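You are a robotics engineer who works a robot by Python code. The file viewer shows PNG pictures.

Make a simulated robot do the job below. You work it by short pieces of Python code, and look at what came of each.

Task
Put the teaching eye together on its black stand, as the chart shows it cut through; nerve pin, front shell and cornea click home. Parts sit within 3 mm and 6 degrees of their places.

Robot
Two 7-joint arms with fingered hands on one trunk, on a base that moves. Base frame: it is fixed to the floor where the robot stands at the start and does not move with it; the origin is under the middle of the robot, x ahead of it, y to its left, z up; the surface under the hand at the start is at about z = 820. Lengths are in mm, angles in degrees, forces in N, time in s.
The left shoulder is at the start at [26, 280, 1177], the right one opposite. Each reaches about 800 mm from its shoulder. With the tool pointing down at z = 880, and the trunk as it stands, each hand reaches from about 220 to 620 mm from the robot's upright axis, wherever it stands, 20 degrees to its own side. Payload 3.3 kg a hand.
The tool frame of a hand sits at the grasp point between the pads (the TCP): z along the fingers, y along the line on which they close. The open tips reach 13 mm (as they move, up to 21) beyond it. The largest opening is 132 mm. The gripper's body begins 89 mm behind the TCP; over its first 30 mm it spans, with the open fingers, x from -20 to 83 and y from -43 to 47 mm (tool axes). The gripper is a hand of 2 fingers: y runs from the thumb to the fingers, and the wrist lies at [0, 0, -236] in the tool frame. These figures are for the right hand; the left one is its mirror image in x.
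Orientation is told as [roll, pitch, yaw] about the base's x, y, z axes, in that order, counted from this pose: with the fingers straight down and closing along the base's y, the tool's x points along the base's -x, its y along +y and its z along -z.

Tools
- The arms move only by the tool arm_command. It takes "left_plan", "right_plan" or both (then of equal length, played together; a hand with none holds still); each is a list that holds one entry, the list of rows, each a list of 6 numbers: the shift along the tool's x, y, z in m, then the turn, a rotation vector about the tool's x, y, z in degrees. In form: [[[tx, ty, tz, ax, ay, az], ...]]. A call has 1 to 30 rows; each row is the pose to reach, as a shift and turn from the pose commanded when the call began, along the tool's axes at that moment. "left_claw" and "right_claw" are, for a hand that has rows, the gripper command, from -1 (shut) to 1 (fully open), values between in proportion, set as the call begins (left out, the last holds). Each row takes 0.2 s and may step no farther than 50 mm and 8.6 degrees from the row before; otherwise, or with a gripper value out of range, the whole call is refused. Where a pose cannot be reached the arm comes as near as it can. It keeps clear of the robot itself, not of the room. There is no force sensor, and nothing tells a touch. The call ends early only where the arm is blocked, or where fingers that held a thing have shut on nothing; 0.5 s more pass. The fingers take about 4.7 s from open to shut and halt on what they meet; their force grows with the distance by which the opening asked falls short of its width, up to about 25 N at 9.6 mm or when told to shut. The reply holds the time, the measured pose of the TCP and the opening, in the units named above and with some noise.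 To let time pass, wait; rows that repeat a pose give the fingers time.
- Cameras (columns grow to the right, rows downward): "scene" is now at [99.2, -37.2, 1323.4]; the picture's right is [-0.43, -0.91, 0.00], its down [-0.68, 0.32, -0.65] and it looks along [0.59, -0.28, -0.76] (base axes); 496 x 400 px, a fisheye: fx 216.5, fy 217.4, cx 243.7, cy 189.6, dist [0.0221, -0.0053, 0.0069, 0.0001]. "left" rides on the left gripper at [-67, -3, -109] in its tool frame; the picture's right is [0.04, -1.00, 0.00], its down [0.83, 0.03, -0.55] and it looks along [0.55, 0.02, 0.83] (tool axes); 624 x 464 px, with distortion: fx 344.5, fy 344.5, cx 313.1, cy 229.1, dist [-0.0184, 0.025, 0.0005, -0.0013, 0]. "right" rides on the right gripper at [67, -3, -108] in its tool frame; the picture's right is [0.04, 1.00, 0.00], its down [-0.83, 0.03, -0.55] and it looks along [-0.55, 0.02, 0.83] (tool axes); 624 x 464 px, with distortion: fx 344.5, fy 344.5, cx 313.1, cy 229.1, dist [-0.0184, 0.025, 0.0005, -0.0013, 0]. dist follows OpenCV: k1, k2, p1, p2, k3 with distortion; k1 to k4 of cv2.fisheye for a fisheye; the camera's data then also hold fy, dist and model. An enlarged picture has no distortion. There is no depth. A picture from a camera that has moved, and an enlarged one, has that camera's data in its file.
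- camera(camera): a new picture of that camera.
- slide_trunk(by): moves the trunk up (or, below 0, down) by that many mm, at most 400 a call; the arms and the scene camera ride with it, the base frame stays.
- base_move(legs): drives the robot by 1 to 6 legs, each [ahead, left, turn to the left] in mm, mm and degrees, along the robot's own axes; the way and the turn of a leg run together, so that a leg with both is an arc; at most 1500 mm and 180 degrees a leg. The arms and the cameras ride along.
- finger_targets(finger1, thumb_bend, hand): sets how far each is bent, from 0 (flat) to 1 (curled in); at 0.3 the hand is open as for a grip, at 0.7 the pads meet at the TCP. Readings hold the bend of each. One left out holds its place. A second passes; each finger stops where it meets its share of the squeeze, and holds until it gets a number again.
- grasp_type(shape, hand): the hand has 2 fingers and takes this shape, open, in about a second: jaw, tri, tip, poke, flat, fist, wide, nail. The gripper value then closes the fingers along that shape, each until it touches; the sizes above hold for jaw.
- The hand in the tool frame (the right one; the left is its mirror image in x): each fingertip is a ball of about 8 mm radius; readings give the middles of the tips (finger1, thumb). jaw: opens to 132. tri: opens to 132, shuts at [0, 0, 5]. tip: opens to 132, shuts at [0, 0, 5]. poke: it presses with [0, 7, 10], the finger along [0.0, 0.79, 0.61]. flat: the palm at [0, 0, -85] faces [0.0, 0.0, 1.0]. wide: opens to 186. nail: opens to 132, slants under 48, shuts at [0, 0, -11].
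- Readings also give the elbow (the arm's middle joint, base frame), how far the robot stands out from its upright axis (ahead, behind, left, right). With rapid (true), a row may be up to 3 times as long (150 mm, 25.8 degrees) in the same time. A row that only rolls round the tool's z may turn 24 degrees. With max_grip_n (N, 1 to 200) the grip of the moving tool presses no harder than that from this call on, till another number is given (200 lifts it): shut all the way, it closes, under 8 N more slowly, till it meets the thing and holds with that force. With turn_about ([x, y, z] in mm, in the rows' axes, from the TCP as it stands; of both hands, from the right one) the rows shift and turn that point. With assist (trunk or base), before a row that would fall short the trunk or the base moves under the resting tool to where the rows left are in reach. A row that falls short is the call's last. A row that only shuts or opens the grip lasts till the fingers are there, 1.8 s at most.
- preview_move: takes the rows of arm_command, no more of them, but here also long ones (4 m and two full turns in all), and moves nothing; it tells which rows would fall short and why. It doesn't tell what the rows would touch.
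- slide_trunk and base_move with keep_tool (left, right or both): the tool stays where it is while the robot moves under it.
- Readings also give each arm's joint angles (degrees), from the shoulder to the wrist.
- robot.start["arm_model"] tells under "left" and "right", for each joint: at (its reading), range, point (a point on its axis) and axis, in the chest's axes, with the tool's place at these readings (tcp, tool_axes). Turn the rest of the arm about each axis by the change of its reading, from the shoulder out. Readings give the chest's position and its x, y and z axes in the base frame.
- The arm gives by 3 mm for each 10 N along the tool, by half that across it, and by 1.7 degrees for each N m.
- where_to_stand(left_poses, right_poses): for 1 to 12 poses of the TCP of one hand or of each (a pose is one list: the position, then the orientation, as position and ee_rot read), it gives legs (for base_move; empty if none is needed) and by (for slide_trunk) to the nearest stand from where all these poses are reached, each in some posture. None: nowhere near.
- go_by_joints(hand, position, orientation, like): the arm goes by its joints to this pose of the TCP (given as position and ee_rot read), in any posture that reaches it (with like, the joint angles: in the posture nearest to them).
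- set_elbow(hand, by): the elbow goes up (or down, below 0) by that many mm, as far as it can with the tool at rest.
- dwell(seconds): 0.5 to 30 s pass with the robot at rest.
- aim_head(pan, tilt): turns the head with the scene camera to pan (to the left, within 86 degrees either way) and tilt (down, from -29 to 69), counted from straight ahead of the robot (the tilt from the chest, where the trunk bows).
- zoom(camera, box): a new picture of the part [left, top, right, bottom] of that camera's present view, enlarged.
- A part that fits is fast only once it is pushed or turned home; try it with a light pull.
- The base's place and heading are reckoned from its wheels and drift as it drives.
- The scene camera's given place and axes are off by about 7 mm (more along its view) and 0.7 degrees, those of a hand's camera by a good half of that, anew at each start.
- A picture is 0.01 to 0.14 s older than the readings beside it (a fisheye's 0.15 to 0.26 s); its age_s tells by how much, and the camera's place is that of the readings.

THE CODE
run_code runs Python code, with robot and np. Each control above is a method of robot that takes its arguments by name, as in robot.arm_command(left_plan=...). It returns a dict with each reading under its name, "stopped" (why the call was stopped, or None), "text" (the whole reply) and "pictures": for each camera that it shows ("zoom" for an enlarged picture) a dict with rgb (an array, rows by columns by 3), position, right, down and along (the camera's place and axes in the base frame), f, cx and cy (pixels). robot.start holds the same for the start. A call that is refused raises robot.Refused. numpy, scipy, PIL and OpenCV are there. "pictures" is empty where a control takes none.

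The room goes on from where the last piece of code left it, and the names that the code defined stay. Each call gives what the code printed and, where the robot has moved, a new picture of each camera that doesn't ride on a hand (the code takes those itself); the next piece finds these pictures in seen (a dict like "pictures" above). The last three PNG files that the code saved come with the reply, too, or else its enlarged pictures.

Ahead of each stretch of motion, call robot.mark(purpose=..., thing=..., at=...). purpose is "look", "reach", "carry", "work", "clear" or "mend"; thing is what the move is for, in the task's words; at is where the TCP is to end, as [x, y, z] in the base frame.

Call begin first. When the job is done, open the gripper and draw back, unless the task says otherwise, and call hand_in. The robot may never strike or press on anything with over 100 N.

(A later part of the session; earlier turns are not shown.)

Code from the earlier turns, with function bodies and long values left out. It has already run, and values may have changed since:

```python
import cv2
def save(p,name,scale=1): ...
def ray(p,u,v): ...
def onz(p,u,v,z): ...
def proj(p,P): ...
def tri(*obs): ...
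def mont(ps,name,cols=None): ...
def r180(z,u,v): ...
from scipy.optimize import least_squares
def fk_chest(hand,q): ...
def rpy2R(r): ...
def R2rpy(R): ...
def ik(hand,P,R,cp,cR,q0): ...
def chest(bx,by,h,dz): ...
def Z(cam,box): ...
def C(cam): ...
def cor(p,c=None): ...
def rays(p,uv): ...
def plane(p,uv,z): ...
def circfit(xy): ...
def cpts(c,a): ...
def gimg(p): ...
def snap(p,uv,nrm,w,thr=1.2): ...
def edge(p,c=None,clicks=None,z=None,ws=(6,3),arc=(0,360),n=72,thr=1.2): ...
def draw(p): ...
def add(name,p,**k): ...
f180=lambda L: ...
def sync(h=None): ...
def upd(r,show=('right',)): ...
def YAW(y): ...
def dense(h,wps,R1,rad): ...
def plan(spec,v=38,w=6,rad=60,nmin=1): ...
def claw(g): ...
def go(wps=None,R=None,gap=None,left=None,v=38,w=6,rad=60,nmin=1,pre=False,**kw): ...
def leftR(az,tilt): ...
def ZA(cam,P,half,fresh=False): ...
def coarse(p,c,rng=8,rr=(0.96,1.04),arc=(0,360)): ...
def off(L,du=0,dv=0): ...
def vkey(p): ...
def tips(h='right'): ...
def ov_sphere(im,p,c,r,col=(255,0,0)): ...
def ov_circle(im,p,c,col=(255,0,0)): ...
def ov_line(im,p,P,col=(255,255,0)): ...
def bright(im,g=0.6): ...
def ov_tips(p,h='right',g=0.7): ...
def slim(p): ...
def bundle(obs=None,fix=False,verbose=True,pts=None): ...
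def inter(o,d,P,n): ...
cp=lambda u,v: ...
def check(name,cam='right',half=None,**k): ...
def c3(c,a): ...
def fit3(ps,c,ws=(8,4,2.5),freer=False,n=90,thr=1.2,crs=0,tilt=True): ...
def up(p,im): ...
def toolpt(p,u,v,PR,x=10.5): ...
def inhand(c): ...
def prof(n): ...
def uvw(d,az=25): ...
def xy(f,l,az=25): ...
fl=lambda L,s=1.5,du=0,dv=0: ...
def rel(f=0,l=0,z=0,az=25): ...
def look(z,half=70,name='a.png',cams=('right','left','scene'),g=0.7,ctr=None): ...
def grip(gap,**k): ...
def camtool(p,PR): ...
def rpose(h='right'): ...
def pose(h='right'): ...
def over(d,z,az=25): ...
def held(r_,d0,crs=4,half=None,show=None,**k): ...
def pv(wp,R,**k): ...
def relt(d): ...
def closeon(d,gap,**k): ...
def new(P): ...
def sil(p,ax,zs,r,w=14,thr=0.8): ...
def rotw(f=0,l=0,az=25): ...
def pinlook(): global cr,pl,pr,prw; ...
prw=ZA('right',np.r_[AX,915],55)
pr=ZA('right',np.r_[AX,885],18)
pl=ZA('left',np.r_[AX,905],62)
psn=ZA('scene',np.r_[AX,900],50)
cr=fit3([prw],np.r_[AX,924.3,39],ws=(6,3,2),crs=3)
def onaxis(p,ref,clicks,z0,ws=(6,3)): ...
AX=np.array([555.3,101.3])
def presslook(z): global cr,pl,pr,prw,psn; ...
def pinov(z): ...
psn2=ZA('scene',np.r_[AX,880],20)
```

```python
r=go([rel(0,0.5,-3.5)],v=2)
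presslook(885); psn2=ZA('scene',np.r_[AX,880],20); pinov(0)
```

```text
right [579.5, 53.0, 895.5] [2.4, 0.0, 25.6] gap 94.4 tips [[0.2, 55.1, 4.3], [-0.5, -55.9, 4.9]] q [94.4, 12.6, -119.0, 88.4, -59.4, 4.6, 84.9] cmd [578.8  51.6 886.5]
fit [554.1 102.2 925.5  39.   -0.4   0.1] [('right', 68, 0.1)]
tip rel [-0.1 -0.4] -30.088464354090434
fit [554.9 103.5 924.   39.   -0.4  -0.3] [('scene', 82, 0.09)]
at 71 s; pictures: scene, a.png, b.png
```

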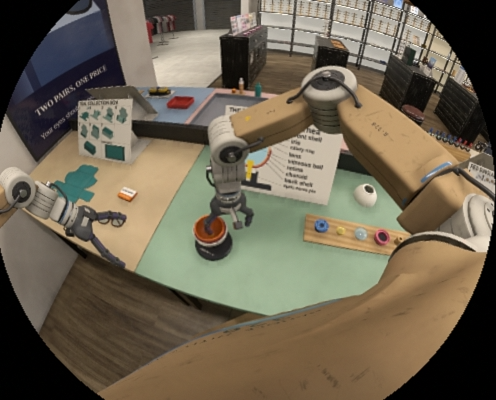

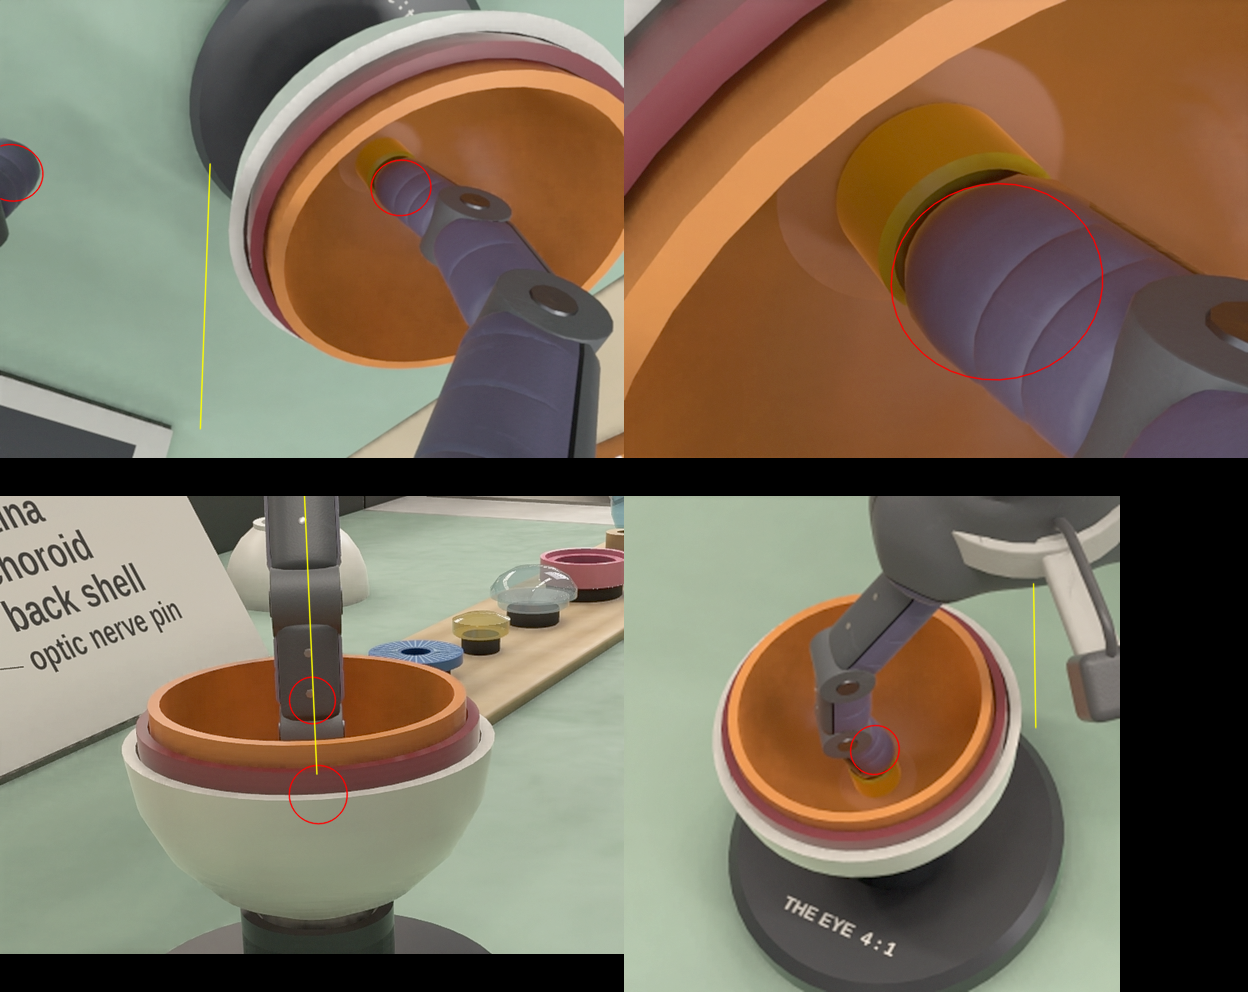

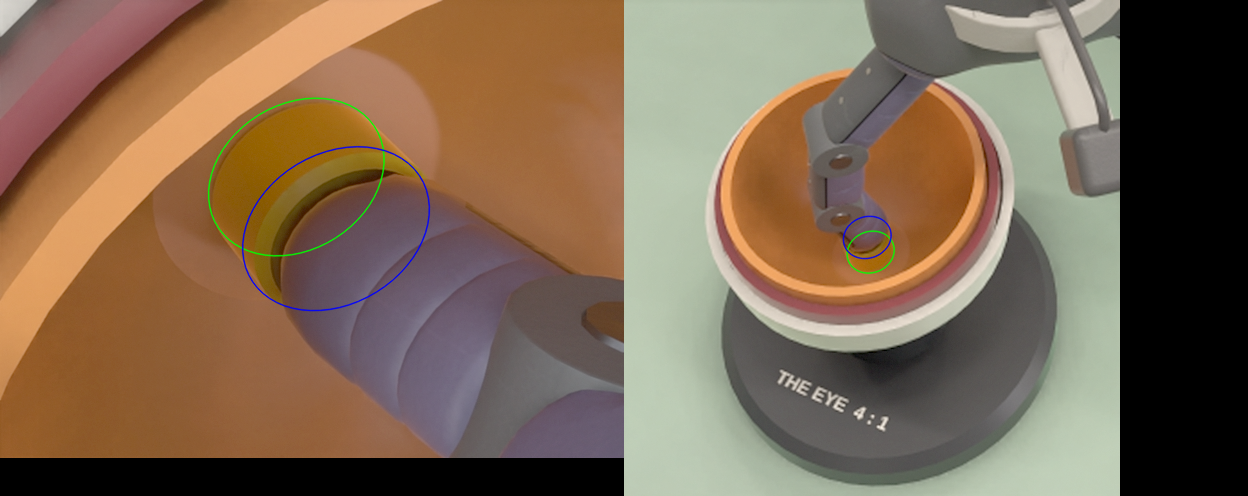

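```python
AX=np.array([555.0,101.8])
robot.mark(purpose='work',thing='nerve pin',at=[555,102,911])
r=go([rel(0,0,66),over([0,-1],952),over([0,-1],911)],YAW(25),v=20,rad=14,gap=118)
prw=ZA('right',np.r_[AX,915],60); pr=ZA('right',np.r_[AX,882],18); pl=ZA('left',np.r_[AX,870],70); psn=ZA('scene',np.r_[AX,900],50)
mont([prw,pr,up(pl,pl['rgb']),psn],'a.png',2)
cr=fit3([prw],np.r_[AX,924.3,39],ws=(6,3,2),crs=3); print(inhand(cr))
uv=coarse(pr,[cr[0],cr[1],cr[2]-38,7],2,rr=(0.98,1.02)); X=onaxis(pr,cr,uv,886,ws=(4,2))
```

```text
right [556.1, 102.8, 912.3] [0.1, -0.1, 25.3] gap 119.4 tips [[0.5, 66.4, 5.3], [0.1, -67.9, 5.0]] q [95.7, 0.4, -117.5, 78.1, -63.9, 10.4, 87.8] cmd [554.6 102.7 911. ]
fit [555.3 101.9 925.2  39.   -0.1   0.2] [('right', 90, 0.08)]
[  1.2   0.  -12.3]
right z 888.6 rel ref z -36.6 r 7.05 side [-0.  1.] 58 0.05
at 74 s; pictures: scene, a.png
```

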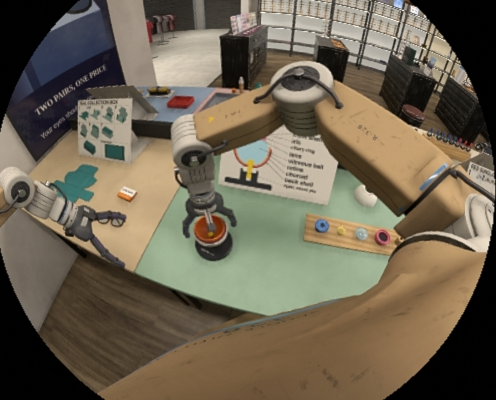

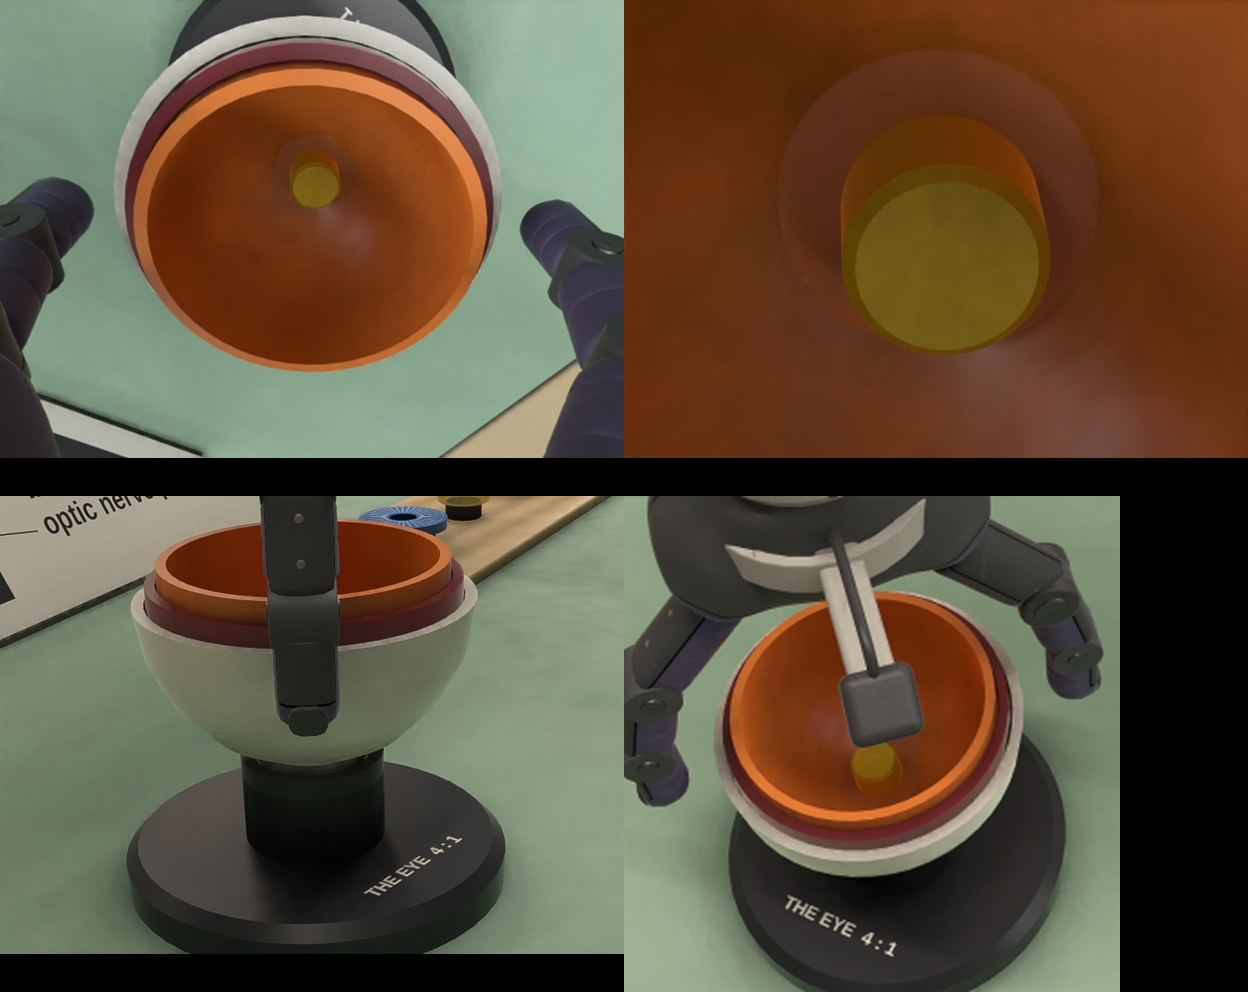

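```python
closeon([1.0,0.5,0.5],89,n=4,max_grip_n=8)
def lbox(P,half):
    q=cor(C('left')); u,v=proj(q,P)[0]; hh=half*q['f']/np.linalg.norm(P-q['position']); return [u-hh*1.345,v-hh,u+hh*1.345,v+hh]
BX=lbox(np.r_[AX,872],75); a0=Z('left',BX); b0=ZA('right',np.r_[AX,882],18)
r=go([rel(z=3)],nmin=3)
a1=Z('left',BX); b1=ZA('right',np.r_[AX,882],18)
mont([up(a0,bright(a0['rgb'])),up(a1,bright(a1['rgb'])),b0,b1],'a.png',2)
def shift(a0,a1,box):
    A=cv2.cvtColor(up(a0,bright(a0['rgb'])),cv2.COLOR_RGB2GRAY).astype(np.float32); B=cv2.cvtColor(up(a1,bright(a1['rgb'])),cv2.COLOR_RGB2GRAY).astype(np.float32)
    l,t,r_,b=box; m=np.zeros(A.shape,np.uint8); m[t:b,l:r_]=1
    Wm=np.eye(2,3,dtype=np.float32); Wm[:,2]=(l,t)
    R_=cv2.matchTemplate(cv2.copyMakeBorder(B,20,20,20,20,cv2.BORDER_REPLICATE)[t:b+40,l:r_+40],A[t:b,l:r_],cv2.TM_CCOEFF_NORMED); i,j=np.unravel_index(R_.argmax(),R_.shape); Wm[:,2]+=(j-20,i-20)
    try: _,Wm=cv2.findTransformECC(A[t:b,l:r_].copy(),B,Wm,cv2.MOTION_TRANSLATION)
    except Exception: pass
    return Wm[:,2]-(l,t)
print('rim',shift(a0,a1,(135,50,250,160)),'stand',shift(a0,a1,(370,330,490,420)),'background',shift(a0,a1,(490,0,620,70)))
```

```text
right [554.8, 103.2, 910.4] [0.1, -0.1, 25.3] gap 91.9 tips [[-0.4, 51.9, 4.7], [-0.9, -56.9, 5.3]] q [95.5, 0.3, -117.4, 78.3, -63.8, 10.1, 88.0] cmd [553.5 102.7 910.5]
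right [553.1, 101.8, 911.5] [0.1, -0.1, 25.3] gap 91.9 tips [[-0.1, 51.5, 6.0], [0.1, -57.5, 4.8]] q [95.8, 0.4, -117.1, 78.8, -64.1, 10.0, 88.4] cmd [553.5 102.7 913.5]
rim [ 2.8 -2.8] stand [0.3 0.2] background [0. 0.]
at 76 s; pictures: scene, a.png
```

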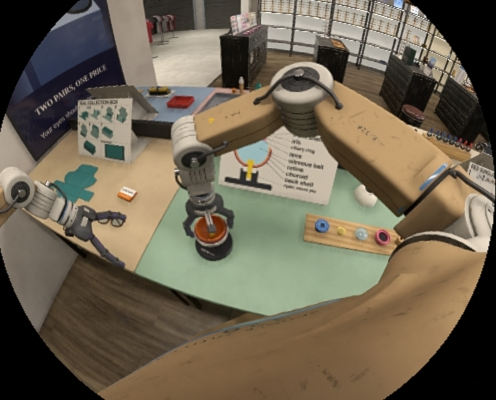

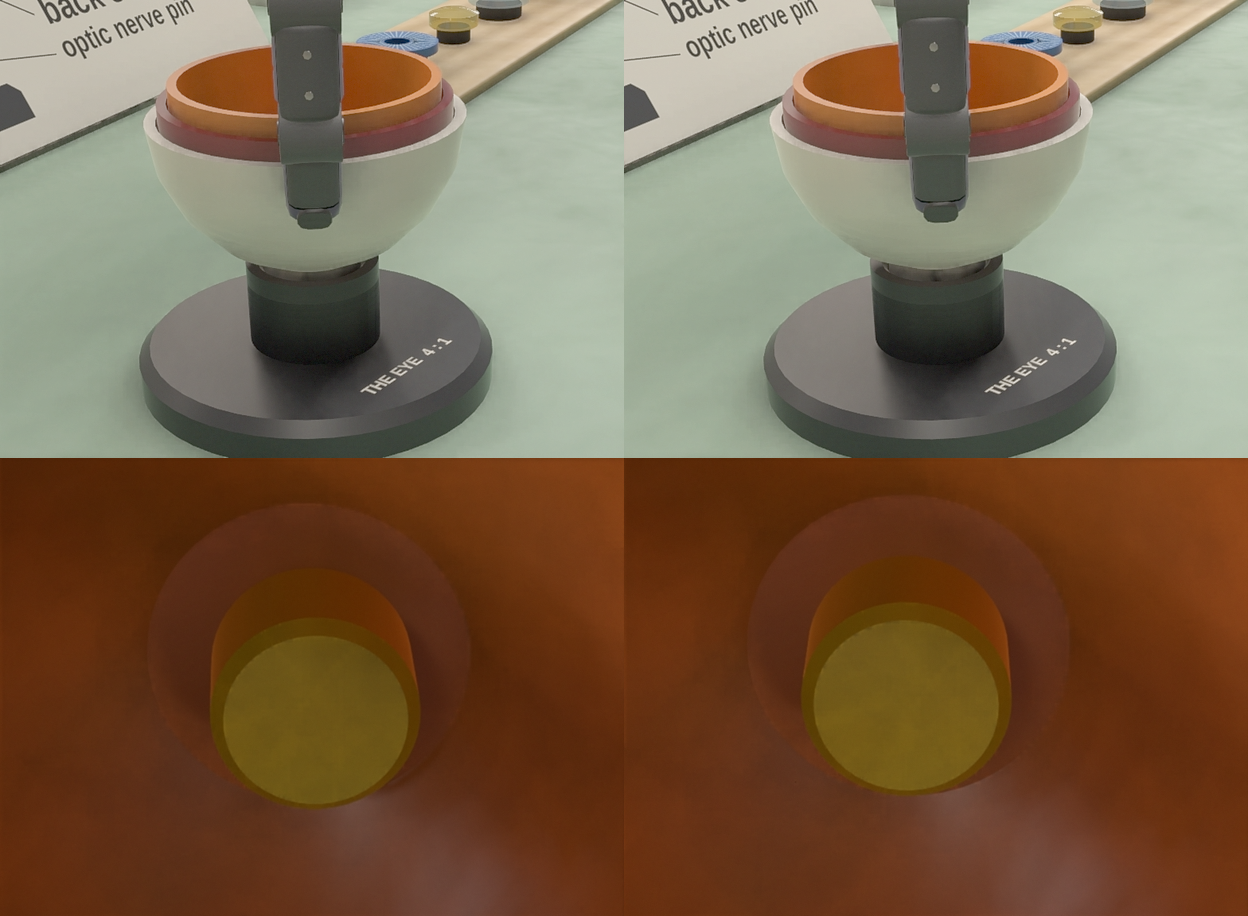

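```python
r=go([rel(z=2.5)],nmin=3)
a2=Z('left',BX); b2=ZA('right',np.r_[AX,882],18)
mont([up(a0,bright(a1['rgb'])),up(a1,bright(a2['rgb'])),b1,b2],'a.png',2)
print('finger',shift(a0,a2,(285,30,330,110)),'rim',shift(a0,a2,(135,50,250,160)),shift(a0,a2,(370,70,470,160)),'stand',shift(a0,a2,(370,330,490,420)),shift(a0,a2,(130,300,240,430)),'background',shift(a0,a2,(490,0,620,70)))
```

```text
right [553.1, 101.3, 914.2] [0.1, -0.1, 25.3] gap 90.0 tips [[0.0, 51.3, 4.7], [-0.4, -57.5, 5.3]] q [95.9, 0.7, -117.0, 79.4, -64.2, 9.9, 88.5] cmd [553.5 102.7 916. ]
finger [  4.4 -12.1] rim [ 4.9 -4.4] [ 3.7 -4.5] stand [ 4.  -2.2] [ 4.  -1.7] background [ 0.2 -0.2]
at 77 s; pictures: scene, a.png
```

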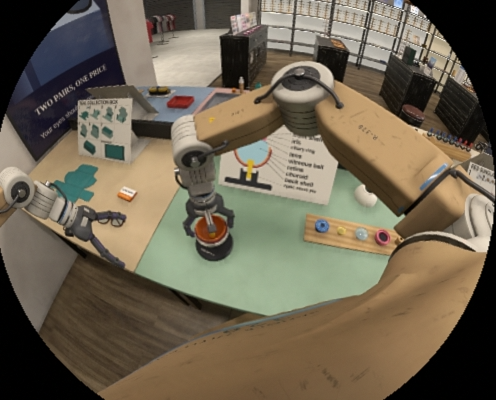

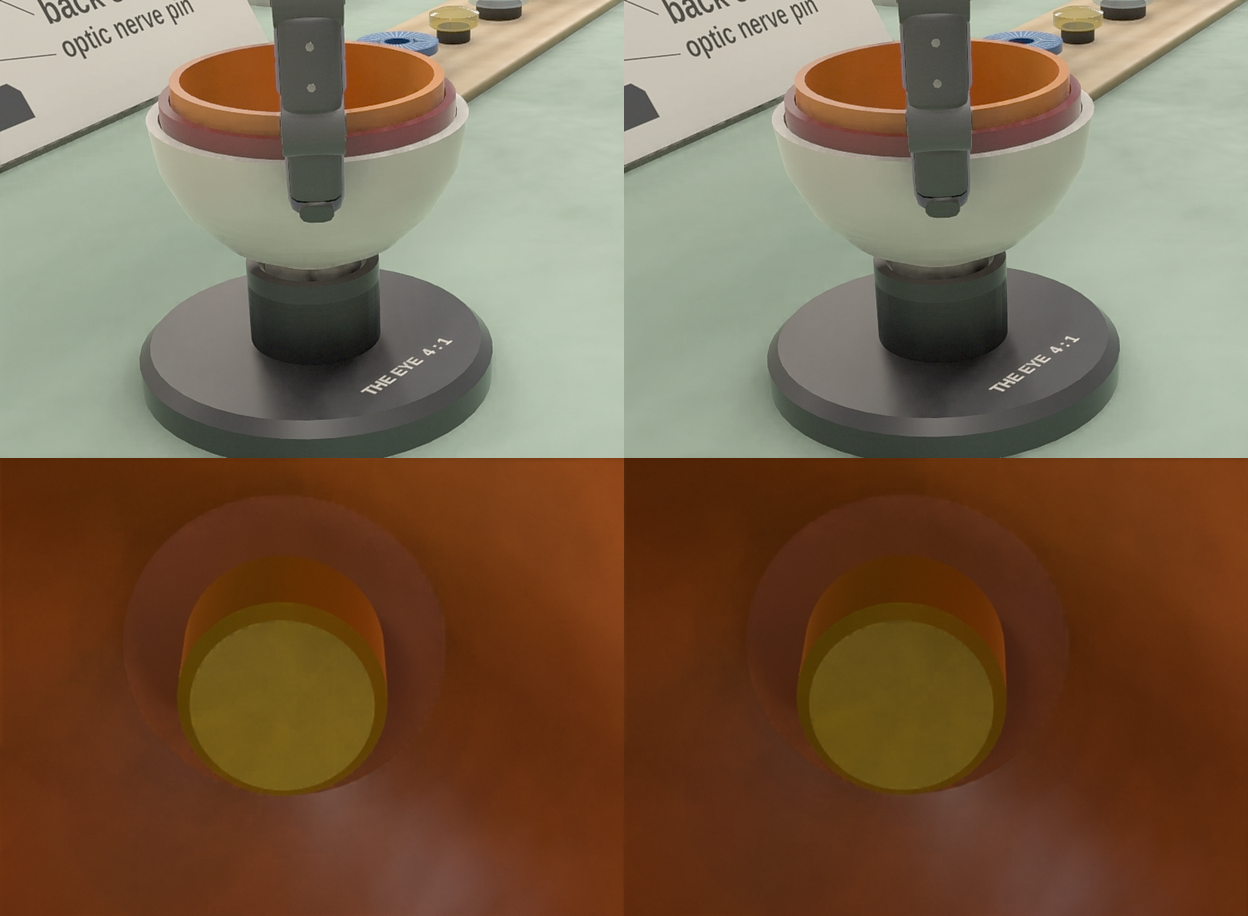

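```python
r=go([rel(z=-5)],nmin=3)
robot.mark(purpose='clear',thing='nerve pin',at=[554,102,955])
grip(116)
a3=Z('left',BX); print('rim',shift(a0,a3,(135,50,250,160)),'stand',shift(a0,a3,(370,330,490,420)))
ps=look(905,65)
for p in ps: fit3([p],np.r_[AX,924.3,39],ws=(5,3,2),crs=3)
BC=np.array([610.8,-627.3,865.3])
wp=[rel(z=60),[570,-80,960],[585,-300,910],BC+[0,0,60],BC+[0,0,18]]
wp[-1]=wp[-1]+xy(0,2.5); wp[-2]=wp[-2]+xy(0,2.5)
pv(wp,YAW(25),v=45,rad=35)
```

```text
right [553.5, 103.5, 912.5] [0.0, -0.1, 25.3] gap 90.0 tips [[0.0, 51.3, 4.7], [0.6, -58.5, 5.2]] q [95.6, 0.3, -117.2, 78.3, -64.1, 10.1, 88.1] cmd [553.5 102.7 911. ]
right [553.0, 102.3, 911.1] [0.1, -0.1, 25.3] gap 113.8 tips [[-0.1, 65.6, 5.1], [0.1, -66.4, 5.2]] q [95.5, 0.4, -117.2, 78.5, -64.1, 10.0, 88.1] cmd [553.5 102.7 911. ]
rim [ 2.7 -1. ] stand [ 3.3 -1.6]
fit [555.1  99.1 925.2  39.   -0.1   0.1] [('right', 90, 0.08)]
fit [554.5 101.5 923.2  39.    0.1   0.2] [('left', 76, 0.05)]
fit [555.1 101.  924.1  39.   -0.1  -0. ] [('scene', 84, 0.08)]
21 every row is in reach
at 79 s; pictures: scene, a.png
```

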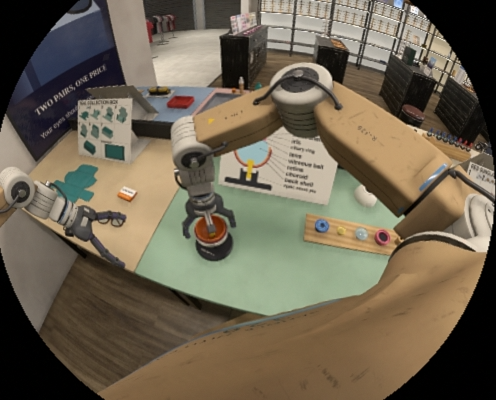

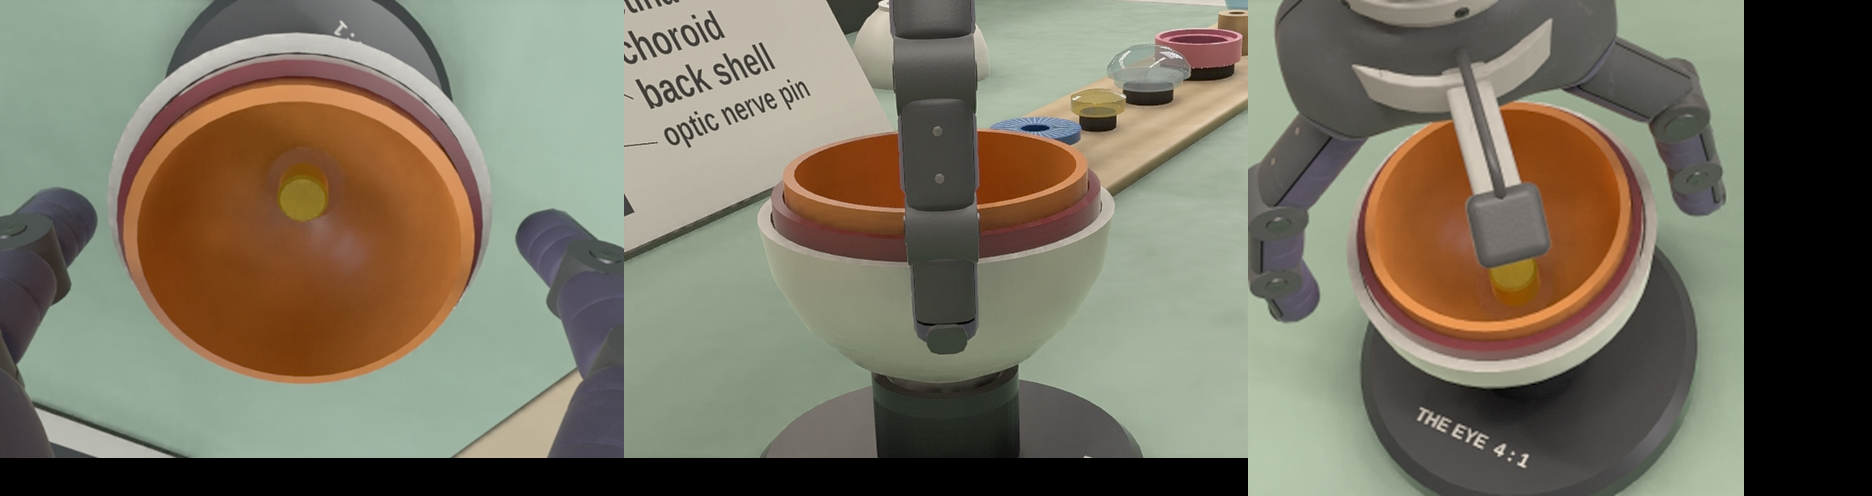

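```python
AX=np.array([554.6,100.6])
go([rel(z=30)],nmin=2)
robot.mark(purpose='reach',thing='vitreous ball',at=[float(x) for x in wp[-1]])
wp2=[rel(0,-25,14),[570,-80,955]]+wp[2:]
pv(wp2,YAW(25),v=45,rad=35)
r=go(wp2,YAW(25),v=45,rad=35,gap=93)
ps=look(872,52,ctr=BC,cams=('right','left'))
ims=[]
for p in ps:
    im=ov_tips(p); ov_sphere(im,p,BC,38,(0,0,255)); ov_circle(im,p,[*BC[:2],890.3,28.6]); ov_circle(im,p,[*BC[:2],897,19.3]); ims.append(up(p,im))
mont(ims,'b.png')
```

```text
right [552.0, 102.0, 941.6] [0.1, -0.2, 25.3] gap 114.1 tips [[-0.1, 65.6, 5.1], [0.1, -66.4, 5.2]] q [99.1, 1.7, -114.5, 81.8, -66.9, 11.6, 89.5] cmd [553.5 102.7 941. ]
20 every row is in reach
right [612.0, -625.8, 882.9] [0.1, 0.0, 25.2] gap 92.9 tips [[-0.6, 53.8, 5.1], [1.0, -55.1, 5.0]] q [79.0, 108.0, -116.0, 68.1, -56.1, 16.4, -26.8] cmd [ 609.7 -625.   883.3]
at 86 s; pictures: scene, a.png, b.png
```

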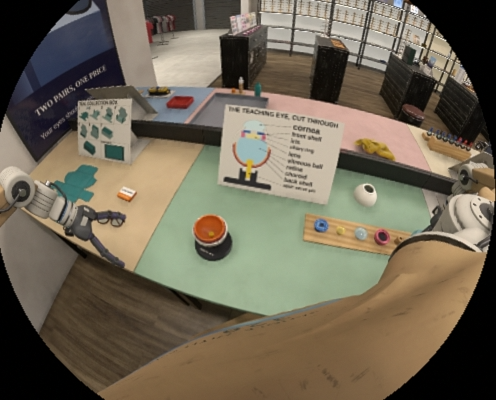

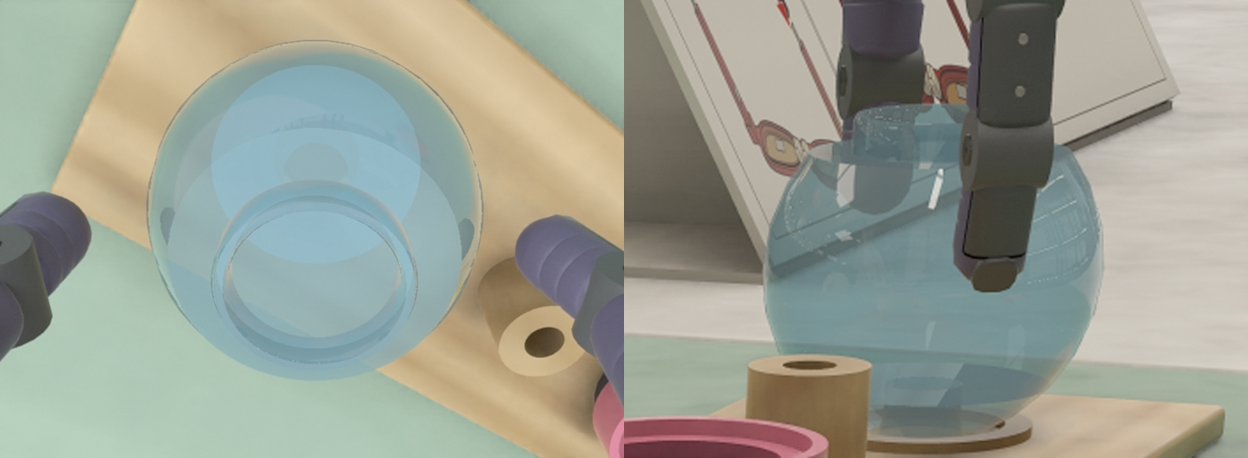

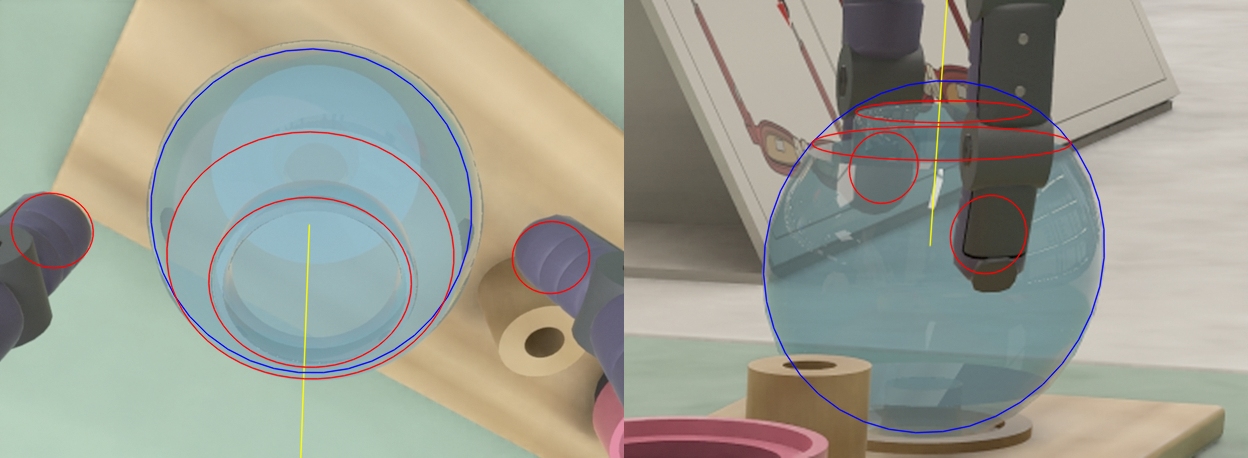

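```python
def sphere(p,c,r=38,ws=(10,4,2.5),thr=0.8):
    q=cor(p); o=q['position']; c=np.array(c[:3],float); t=np.linspace(0,2*np.pi,90,endpoint=False)
    for w in ws:
        d=c-o; D=np.linalg.norm(d); d/=D; a=np.cross(d,[0,0,1.]); a/=np.linalg.norm(a); b=np.cross(d,a)
        S=c-d*r*r/D+r*np.sqrt(1-r*r/D/D)*(np.cos(t)[:,None]*a+np.sin(t)[:,None]*b); k=(S[:,2]-c[2]<20)&(S[:,2]-c[2]>-33)
        uv=proj(q,S[k]); n=uv-proj(q,c); n/=np.linalg.norm(n,axis=1)[:,None]; e=snap(p,uv,n,w,thr)
        R_=rays(q,e); R_/=np.linalg.norm(R_,axis=1)[:,None]
        f=lambda x:np.linalg.norm(np.cross(x-o,R_),axis=1)-r
        c=least_squares(lambda x:np.r_[f(x),0.002*(x-c)],c,loss='cauchy',f_scale=0.25).x
    k=np.abs(f(c))<0.4; p['_e']=[e[k]]; print('sphere',p['cam'],c,k.sum()); return c
cb=sphere(ps[0],BC); print(inhand(cb))
cf=fit3([ps[0]],np.r_[cb+[0,0,25],28.6],ws=(5,3,2),thr=0.5); print(inhand(cf))
save(draw(ps[0]),'a.png')
```

```text
sphere right [ 610.1 -626.8  865. ] 57
[ 1.1  1.3 18.1]
fit [ 609.1 -627.2  892.6   28.6   -0.3    0.2] [('right', 85, 0.14)]
[ 2.2  1.4 -9.5]
at 86 s; pictures: a.png
```

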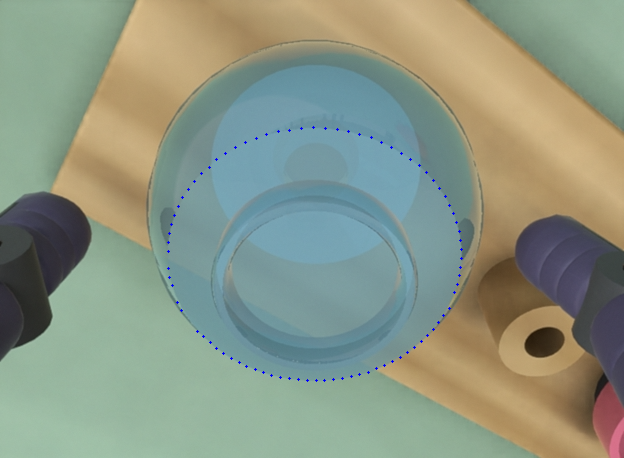

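```python
closeon([1.0,3.6,0.7],60,n=5,max_grip_n=10)
ps=look(872,52,ctr=BC,cams=('right','left'))
P,R=pose()
cb=sphere(ps[0],P+R@[0,-3,17.5],ws=(14,6,3)); print(inhand(cb))
cf=fit3([ps[0]],np.r_[cb+[0,0,25],29.2],ws=(5,3,2),thr=0.5); print(inhand(cf))
save(draw(ps[0]),'b.png')
```

```text
right [609.5, -622.2, 881.1] [0.2, 0.0, 25.3] gap 65.7 tips [[-0.3, 36.8, 5.8], [-0.2, -46.1, 4.3]] q [79.1, 108.6, -115.8, 69.6, -56.1, 15.6, -26.2] cmd [ 607.3 -622.2  882.6]
sphere right [ 611.1 -628.3  866.2] 57
[ 1.2 -5.  17.5]
fit [ 611.6 -628.3  891.5   29.2    0.5    0.7] [('right', 85, 0.12)]
[ 0.9 -5.2 -7.8]
at 87 s; pictures: scene, a.png, b.png
```

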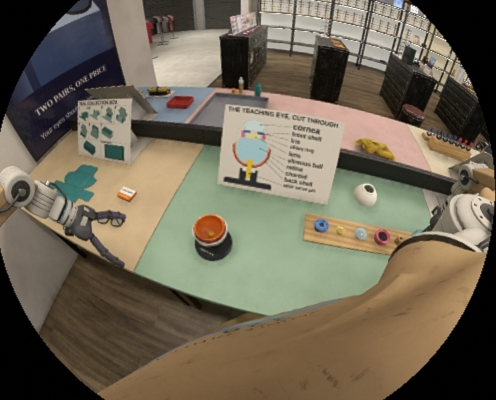

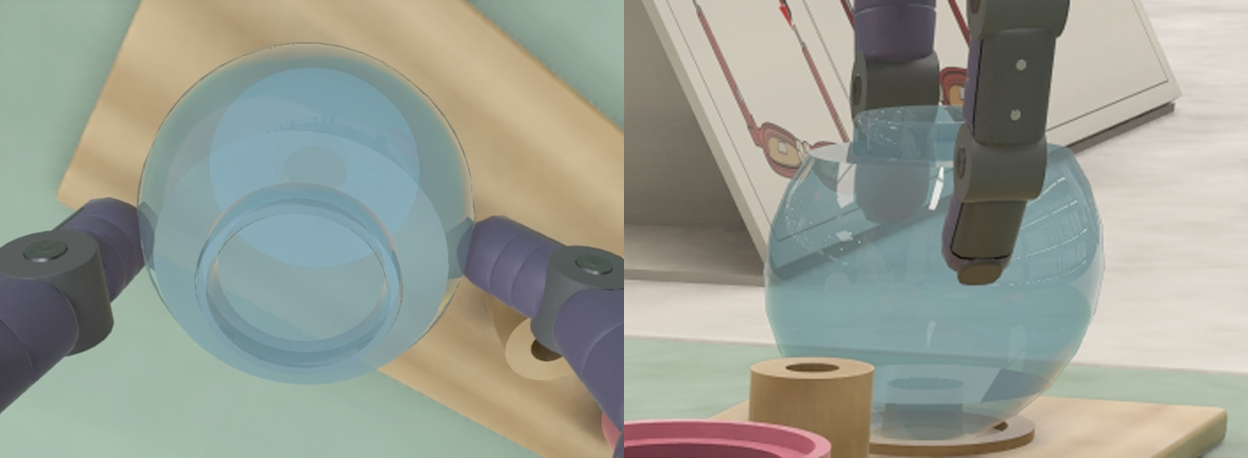

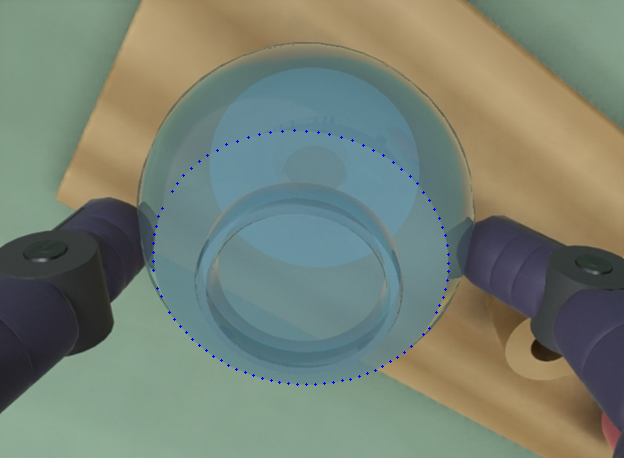

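```python
d=inhand(cb)
robot.mark(purpose='carry',thing='vitreous ball',at=[float(x) for x in over(d,937)])
r=go([rel(z=13)],nmin=3)
ps=look(880,52,ctr=BC,cams=('right','left'))
P,R=pose()
cb=sphere(ps[0],P+R@d,ws=(14,6,3)); print(inhand(cb))
cf=fit3([ps[0]],np.r_[cb+[0,0,25],29.2],ws=(5,3,2),thr=0.5); print(inhand(cf))
wp=[[580,-610,922],[550,-450,922],[560,-250,925],[560,-30,1000],over(d,1008),over(d,968)]
pv(wp,YAW(25),v=42,rad=40)
```

```text
right [611.0, -622.1, 894.3] [0.2, 0.0, 25.3] gap 65.2 tips [[-0.3, 36.8, 5.8], [-0.2, -46.1, 4.3]] q [77.5, 109.7, -111.3, 70.5, -59.2, 14.9, -27.1] cmd [ 607.3 -622.2  895.6]
sphere right [ 611.8 -628.   879.4] 58
[ 1.2 -5.  17.7]
fit [ 612.1 -628.1  904.4   29.2    0.5    0.3] [('right', 82, 0.17)]
[ 0.9 -5.2 -7.3]
22 every row is in reach
at 88 s; pictures: scene, a.png
```

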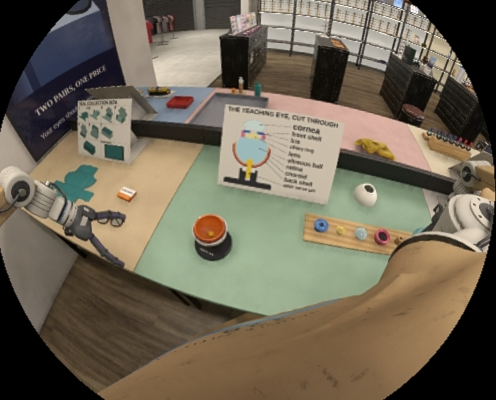

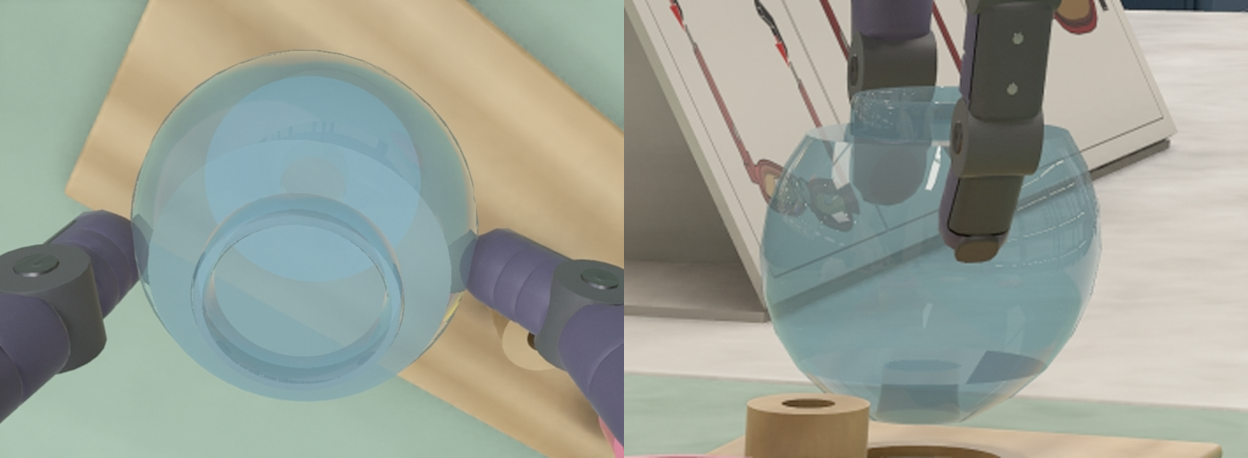

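```python
r=go(wp,YAW(25),v=42,rad=40)
def balllook():
    global ps,cb,cf
    P,R=pose(); ps=look((P[2]-18+915)/2,72)
    cb=sphere(ps[0],P+R@d,ws=(10,5,3)); print(inhand(cb))
    cf=fit3([ps[0]],np.r_[cb+[0,0,25],29.2],ws=(5,3,2),thr=0.5)
    cwr=fit3([ps[0]],np.r_[AX,912.3,50.2],ws=(6,3,2),tilt=False)
    cl=sphere(ps[1],cb); cw=fit3([ps[1]],np.r_[AX,924.3,42],ws=(5,3,2),tilt=False)
    print('right',uvw(cb[:2]-cwr[:2]),cb[2]-cwr[2],'left',uvw(cl[:2]-cw[:2]),cl[2]-cw[2]+12)
    mont([up(p,draw(p)) for p in ps],'a.png')
balllook()
```

```text
right [552.9, 104.9, 969.1] [0.4, 0.0, 25.4] gap 65.1 tips [[-0.2, 35.3, 5.0], [0.3, -45.6, 5.3]] q [102.5, 2.0, -112.8, 82.6, -68.8, 14.5, 89.8] cmd [553.6 105.6 968. ]
sphere right [555.6  98.4 951.2] 58
[ 0.9 -5.1 18.7]
fit [555.5  98.2 976.9  29.2   0.6   0.2] [('right', 84, 0.13)]
fit [554.8 100.1 913.8  50.2   0.    0. ] [('right', 34, 0.55)]
sphere left [552.8 100.5 951. ] 38
fit [560.5  89.6 919.8  42.    0.    0. ] [('left', 71, 0.42)]
right [-0.  -1.8] 37.32311897728948 left [-2.4 13.2] 43.21980625297226
at 93 s; pictures: scene, a.png
```

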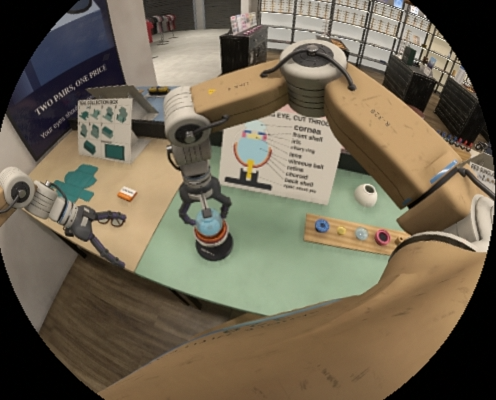

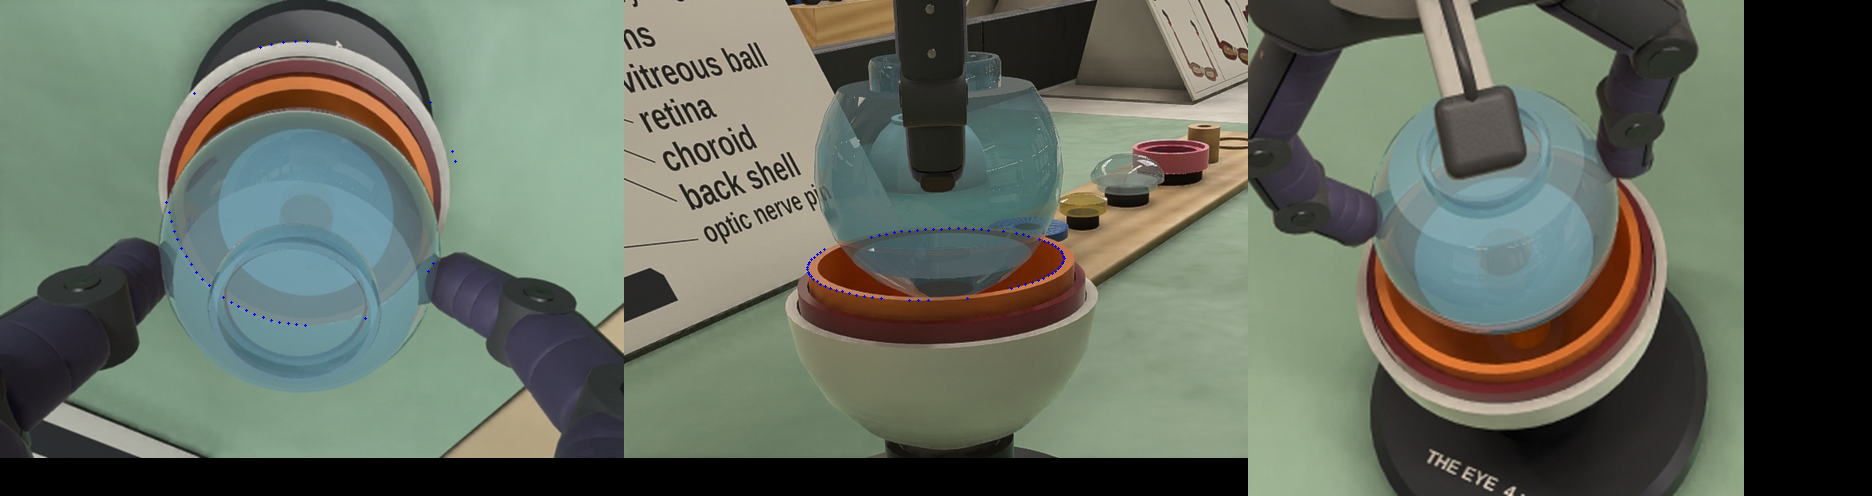

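```python
def mfit(p,base,circs,rng=5,cap=10,ds=(-6,-3,0,3,6)):
    "rigid stack of level circles (dz,r[,near only]) on an upright axis; returns the base point"
    g=gimg(p); gx=cv2.Sobel(g,cv2.CV_64F,1,0)/8; gy=cv2.Sobel(g,cv2.CV_64F,0,1)/8; q=cor(p); H,W=g.shape[:2]
    base=np.array(base[:3],float); dv=base-q['position']; dv/=np.linalg.norm(dv); az=np.arctan2(-dv[1],-dv[0]); best=(-1,)
    for dd in ds:
        b=base+dd*dv; UV=[];TT=[]
        for c in circs:
            a=az+(np.linspace(-1.7,1.7,40) if len(c)>2 else np.linspace(0,2*np.pi,70,endpoint=False)); cc=[b[0],b[1],b[2]+c[0],c[1]]
            uv=proj(q,cpts(cc,a)); t=proj(q,cpts(cc,a+.01))-uv; UV.append(uv); TT.append(t/np.linalg.norm(t,axis=1)[:,None])
        UV=np.concatenate(UV);TT=np.concatenate(TT); dep=(b-q['position'])@q['along']; k=int(rng*q['f']/dep); sh=np.arange(-k,k+1); sc=np.zeros((len(sh),)*2)
        for (u,v),t in zip(UV,TT):
            U=np.clip(np.round(u+sh).astype(int),0,W-1);V=np.clip(np.round(v+sh).astype(int),0,H-1)
            sc+=np.minimum(np.linalg.norm(gx[np.ix_(V,U)]*t[1]-gy[np.ix_(V,U)]*t[0],axis=2),cap*2)**.6
        i,j=np.unravel_index(sc.argmax(),sc.shape)
        if sc[i,j]>best[0]: best=(sc[i,j],b+(sh[j]*q['right']+sh[i]*q['down'])*dep/q['f'],UV+[sh[j],sh[i]])
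    p.setdefault('_e',[]).append(best[2]); return best[1]
BOWLS=[(12,39),(12,42),(6,45.8,1),(0,50.2,1)]
def side(p,X,ref):
    "offset of X from the upright axis through ref, across the view of p (left of the view is +)"
    o=cor(p)['position']; v=(ref-o)[:2]; D=np.linalg.norm(v); v/=D; w=(X[:3]-o)[:2]; return D*(v[0]*w[1]-v[1]*w[0])/(w@v)
for p in ps: p['_e']=[]
cb=sphere(ps[0],cb); cl=sphere(ps[1],cb,ws=(8,4,2))
er=mfit(ps[0],np.r_[AX,912.3],BOWLS,ds=(-3,-2,-1,0,1,2,3)); el=mfit(ps[1],np.r_[AX,912.3],BOWLS,ds=(-2,0,2))
print(er,el,'l',side(ps[0],cb,er),'f',side(ps[1],cl,el),uvw(cb[:2]-er[:2]),cb[2]-er[2],cl[2]-el[2])
mont([up(p,draw(p)) for p in ps[:2]],'a.png')
```

```text
sphere right [555.5  98.4 951.2] 59
sphere left [552.7 100.7 951.1] 39
[555.8  98.1 913.4] [553.6 100.5 911.7] l 0.34785563712226353 f -0.7322852112738274 [-0.2  0.4] 37.79203237924651 39.36637019520549
at 93 s; pictures: a.png
```

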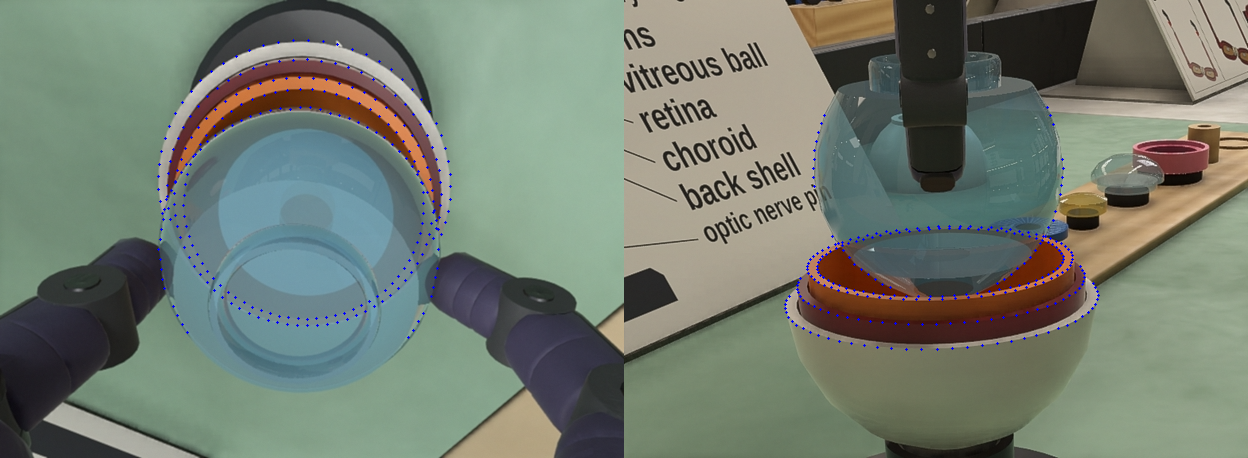

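```python
r=go([rel(0.6,-0.1,-32.2)],v=6)
def balllook():
    global ps,cb,cf,er,el,cl
    P,R=pose(); ps=look(920,62)
    cb=sphere(ps[0],P+R@d,ws=(10,5,3)); print(inhand(cb))
    cf=fit3([ps[0]],np.r_[cb+[0,0,25],29.2],ws=(5,3,2),thr=0.5); print(inhand(cf))
    cl=fit3([ps[1]],cf,ws=(5,3,2),thr=0.5,crs=3)
    er=mfit(ps[0],np.r_[AX,912.3],BOWLS,ds=(-3,-2,-1,0,1,2,3)); el=mfit(ps[1],np.r_[AX,912.3],BOWLS,ds=(-2,0,2))
    print(er,el,'l',side(ps[0],cf,er),'f',side(ps[1],cl,el),'flat above rim',cf[2]-er[2],cl[2]-el[2])
    mont([up(p,draw(p)) for p in ps],'b.png')
d=inhand(np.r_[pose()[0]+pose()[1]@[0.9,-5.1,19]])
balllook()
```

```text
right [553.2, 105.0, 936.1] [-0.1, 0.1, 25.3] gap 65.1 tips [[-0.2, 35.3, 5.0], [0.3, -45.6, 5.3]] q [98.3, 0.5, -115.0, 79.2, -66.8, 12.2, 88.3] cmd [554.2 105.8 935.8]
sphere right [555.4  99.8 918.9] 51
[ 1.3 -5.  17.9]
fit [555.8 100.  943.9  29.2  -0.2   0.5] [('right', 79, 0.15)]
[ 0.9 -5.1 -7.1]
fit [554.7  98.3 943.3  29.2   0.5   0.1] [('left', 66, 0.11)]
[555.5  98.8 912.3] [553.5 100.4 911.8] l 1.000363823230071 f 0.17642183548127177 flat above rim 31.625485072363176 31.49569165763353
at 95 s; pictures: scene, a.png, b.png
```

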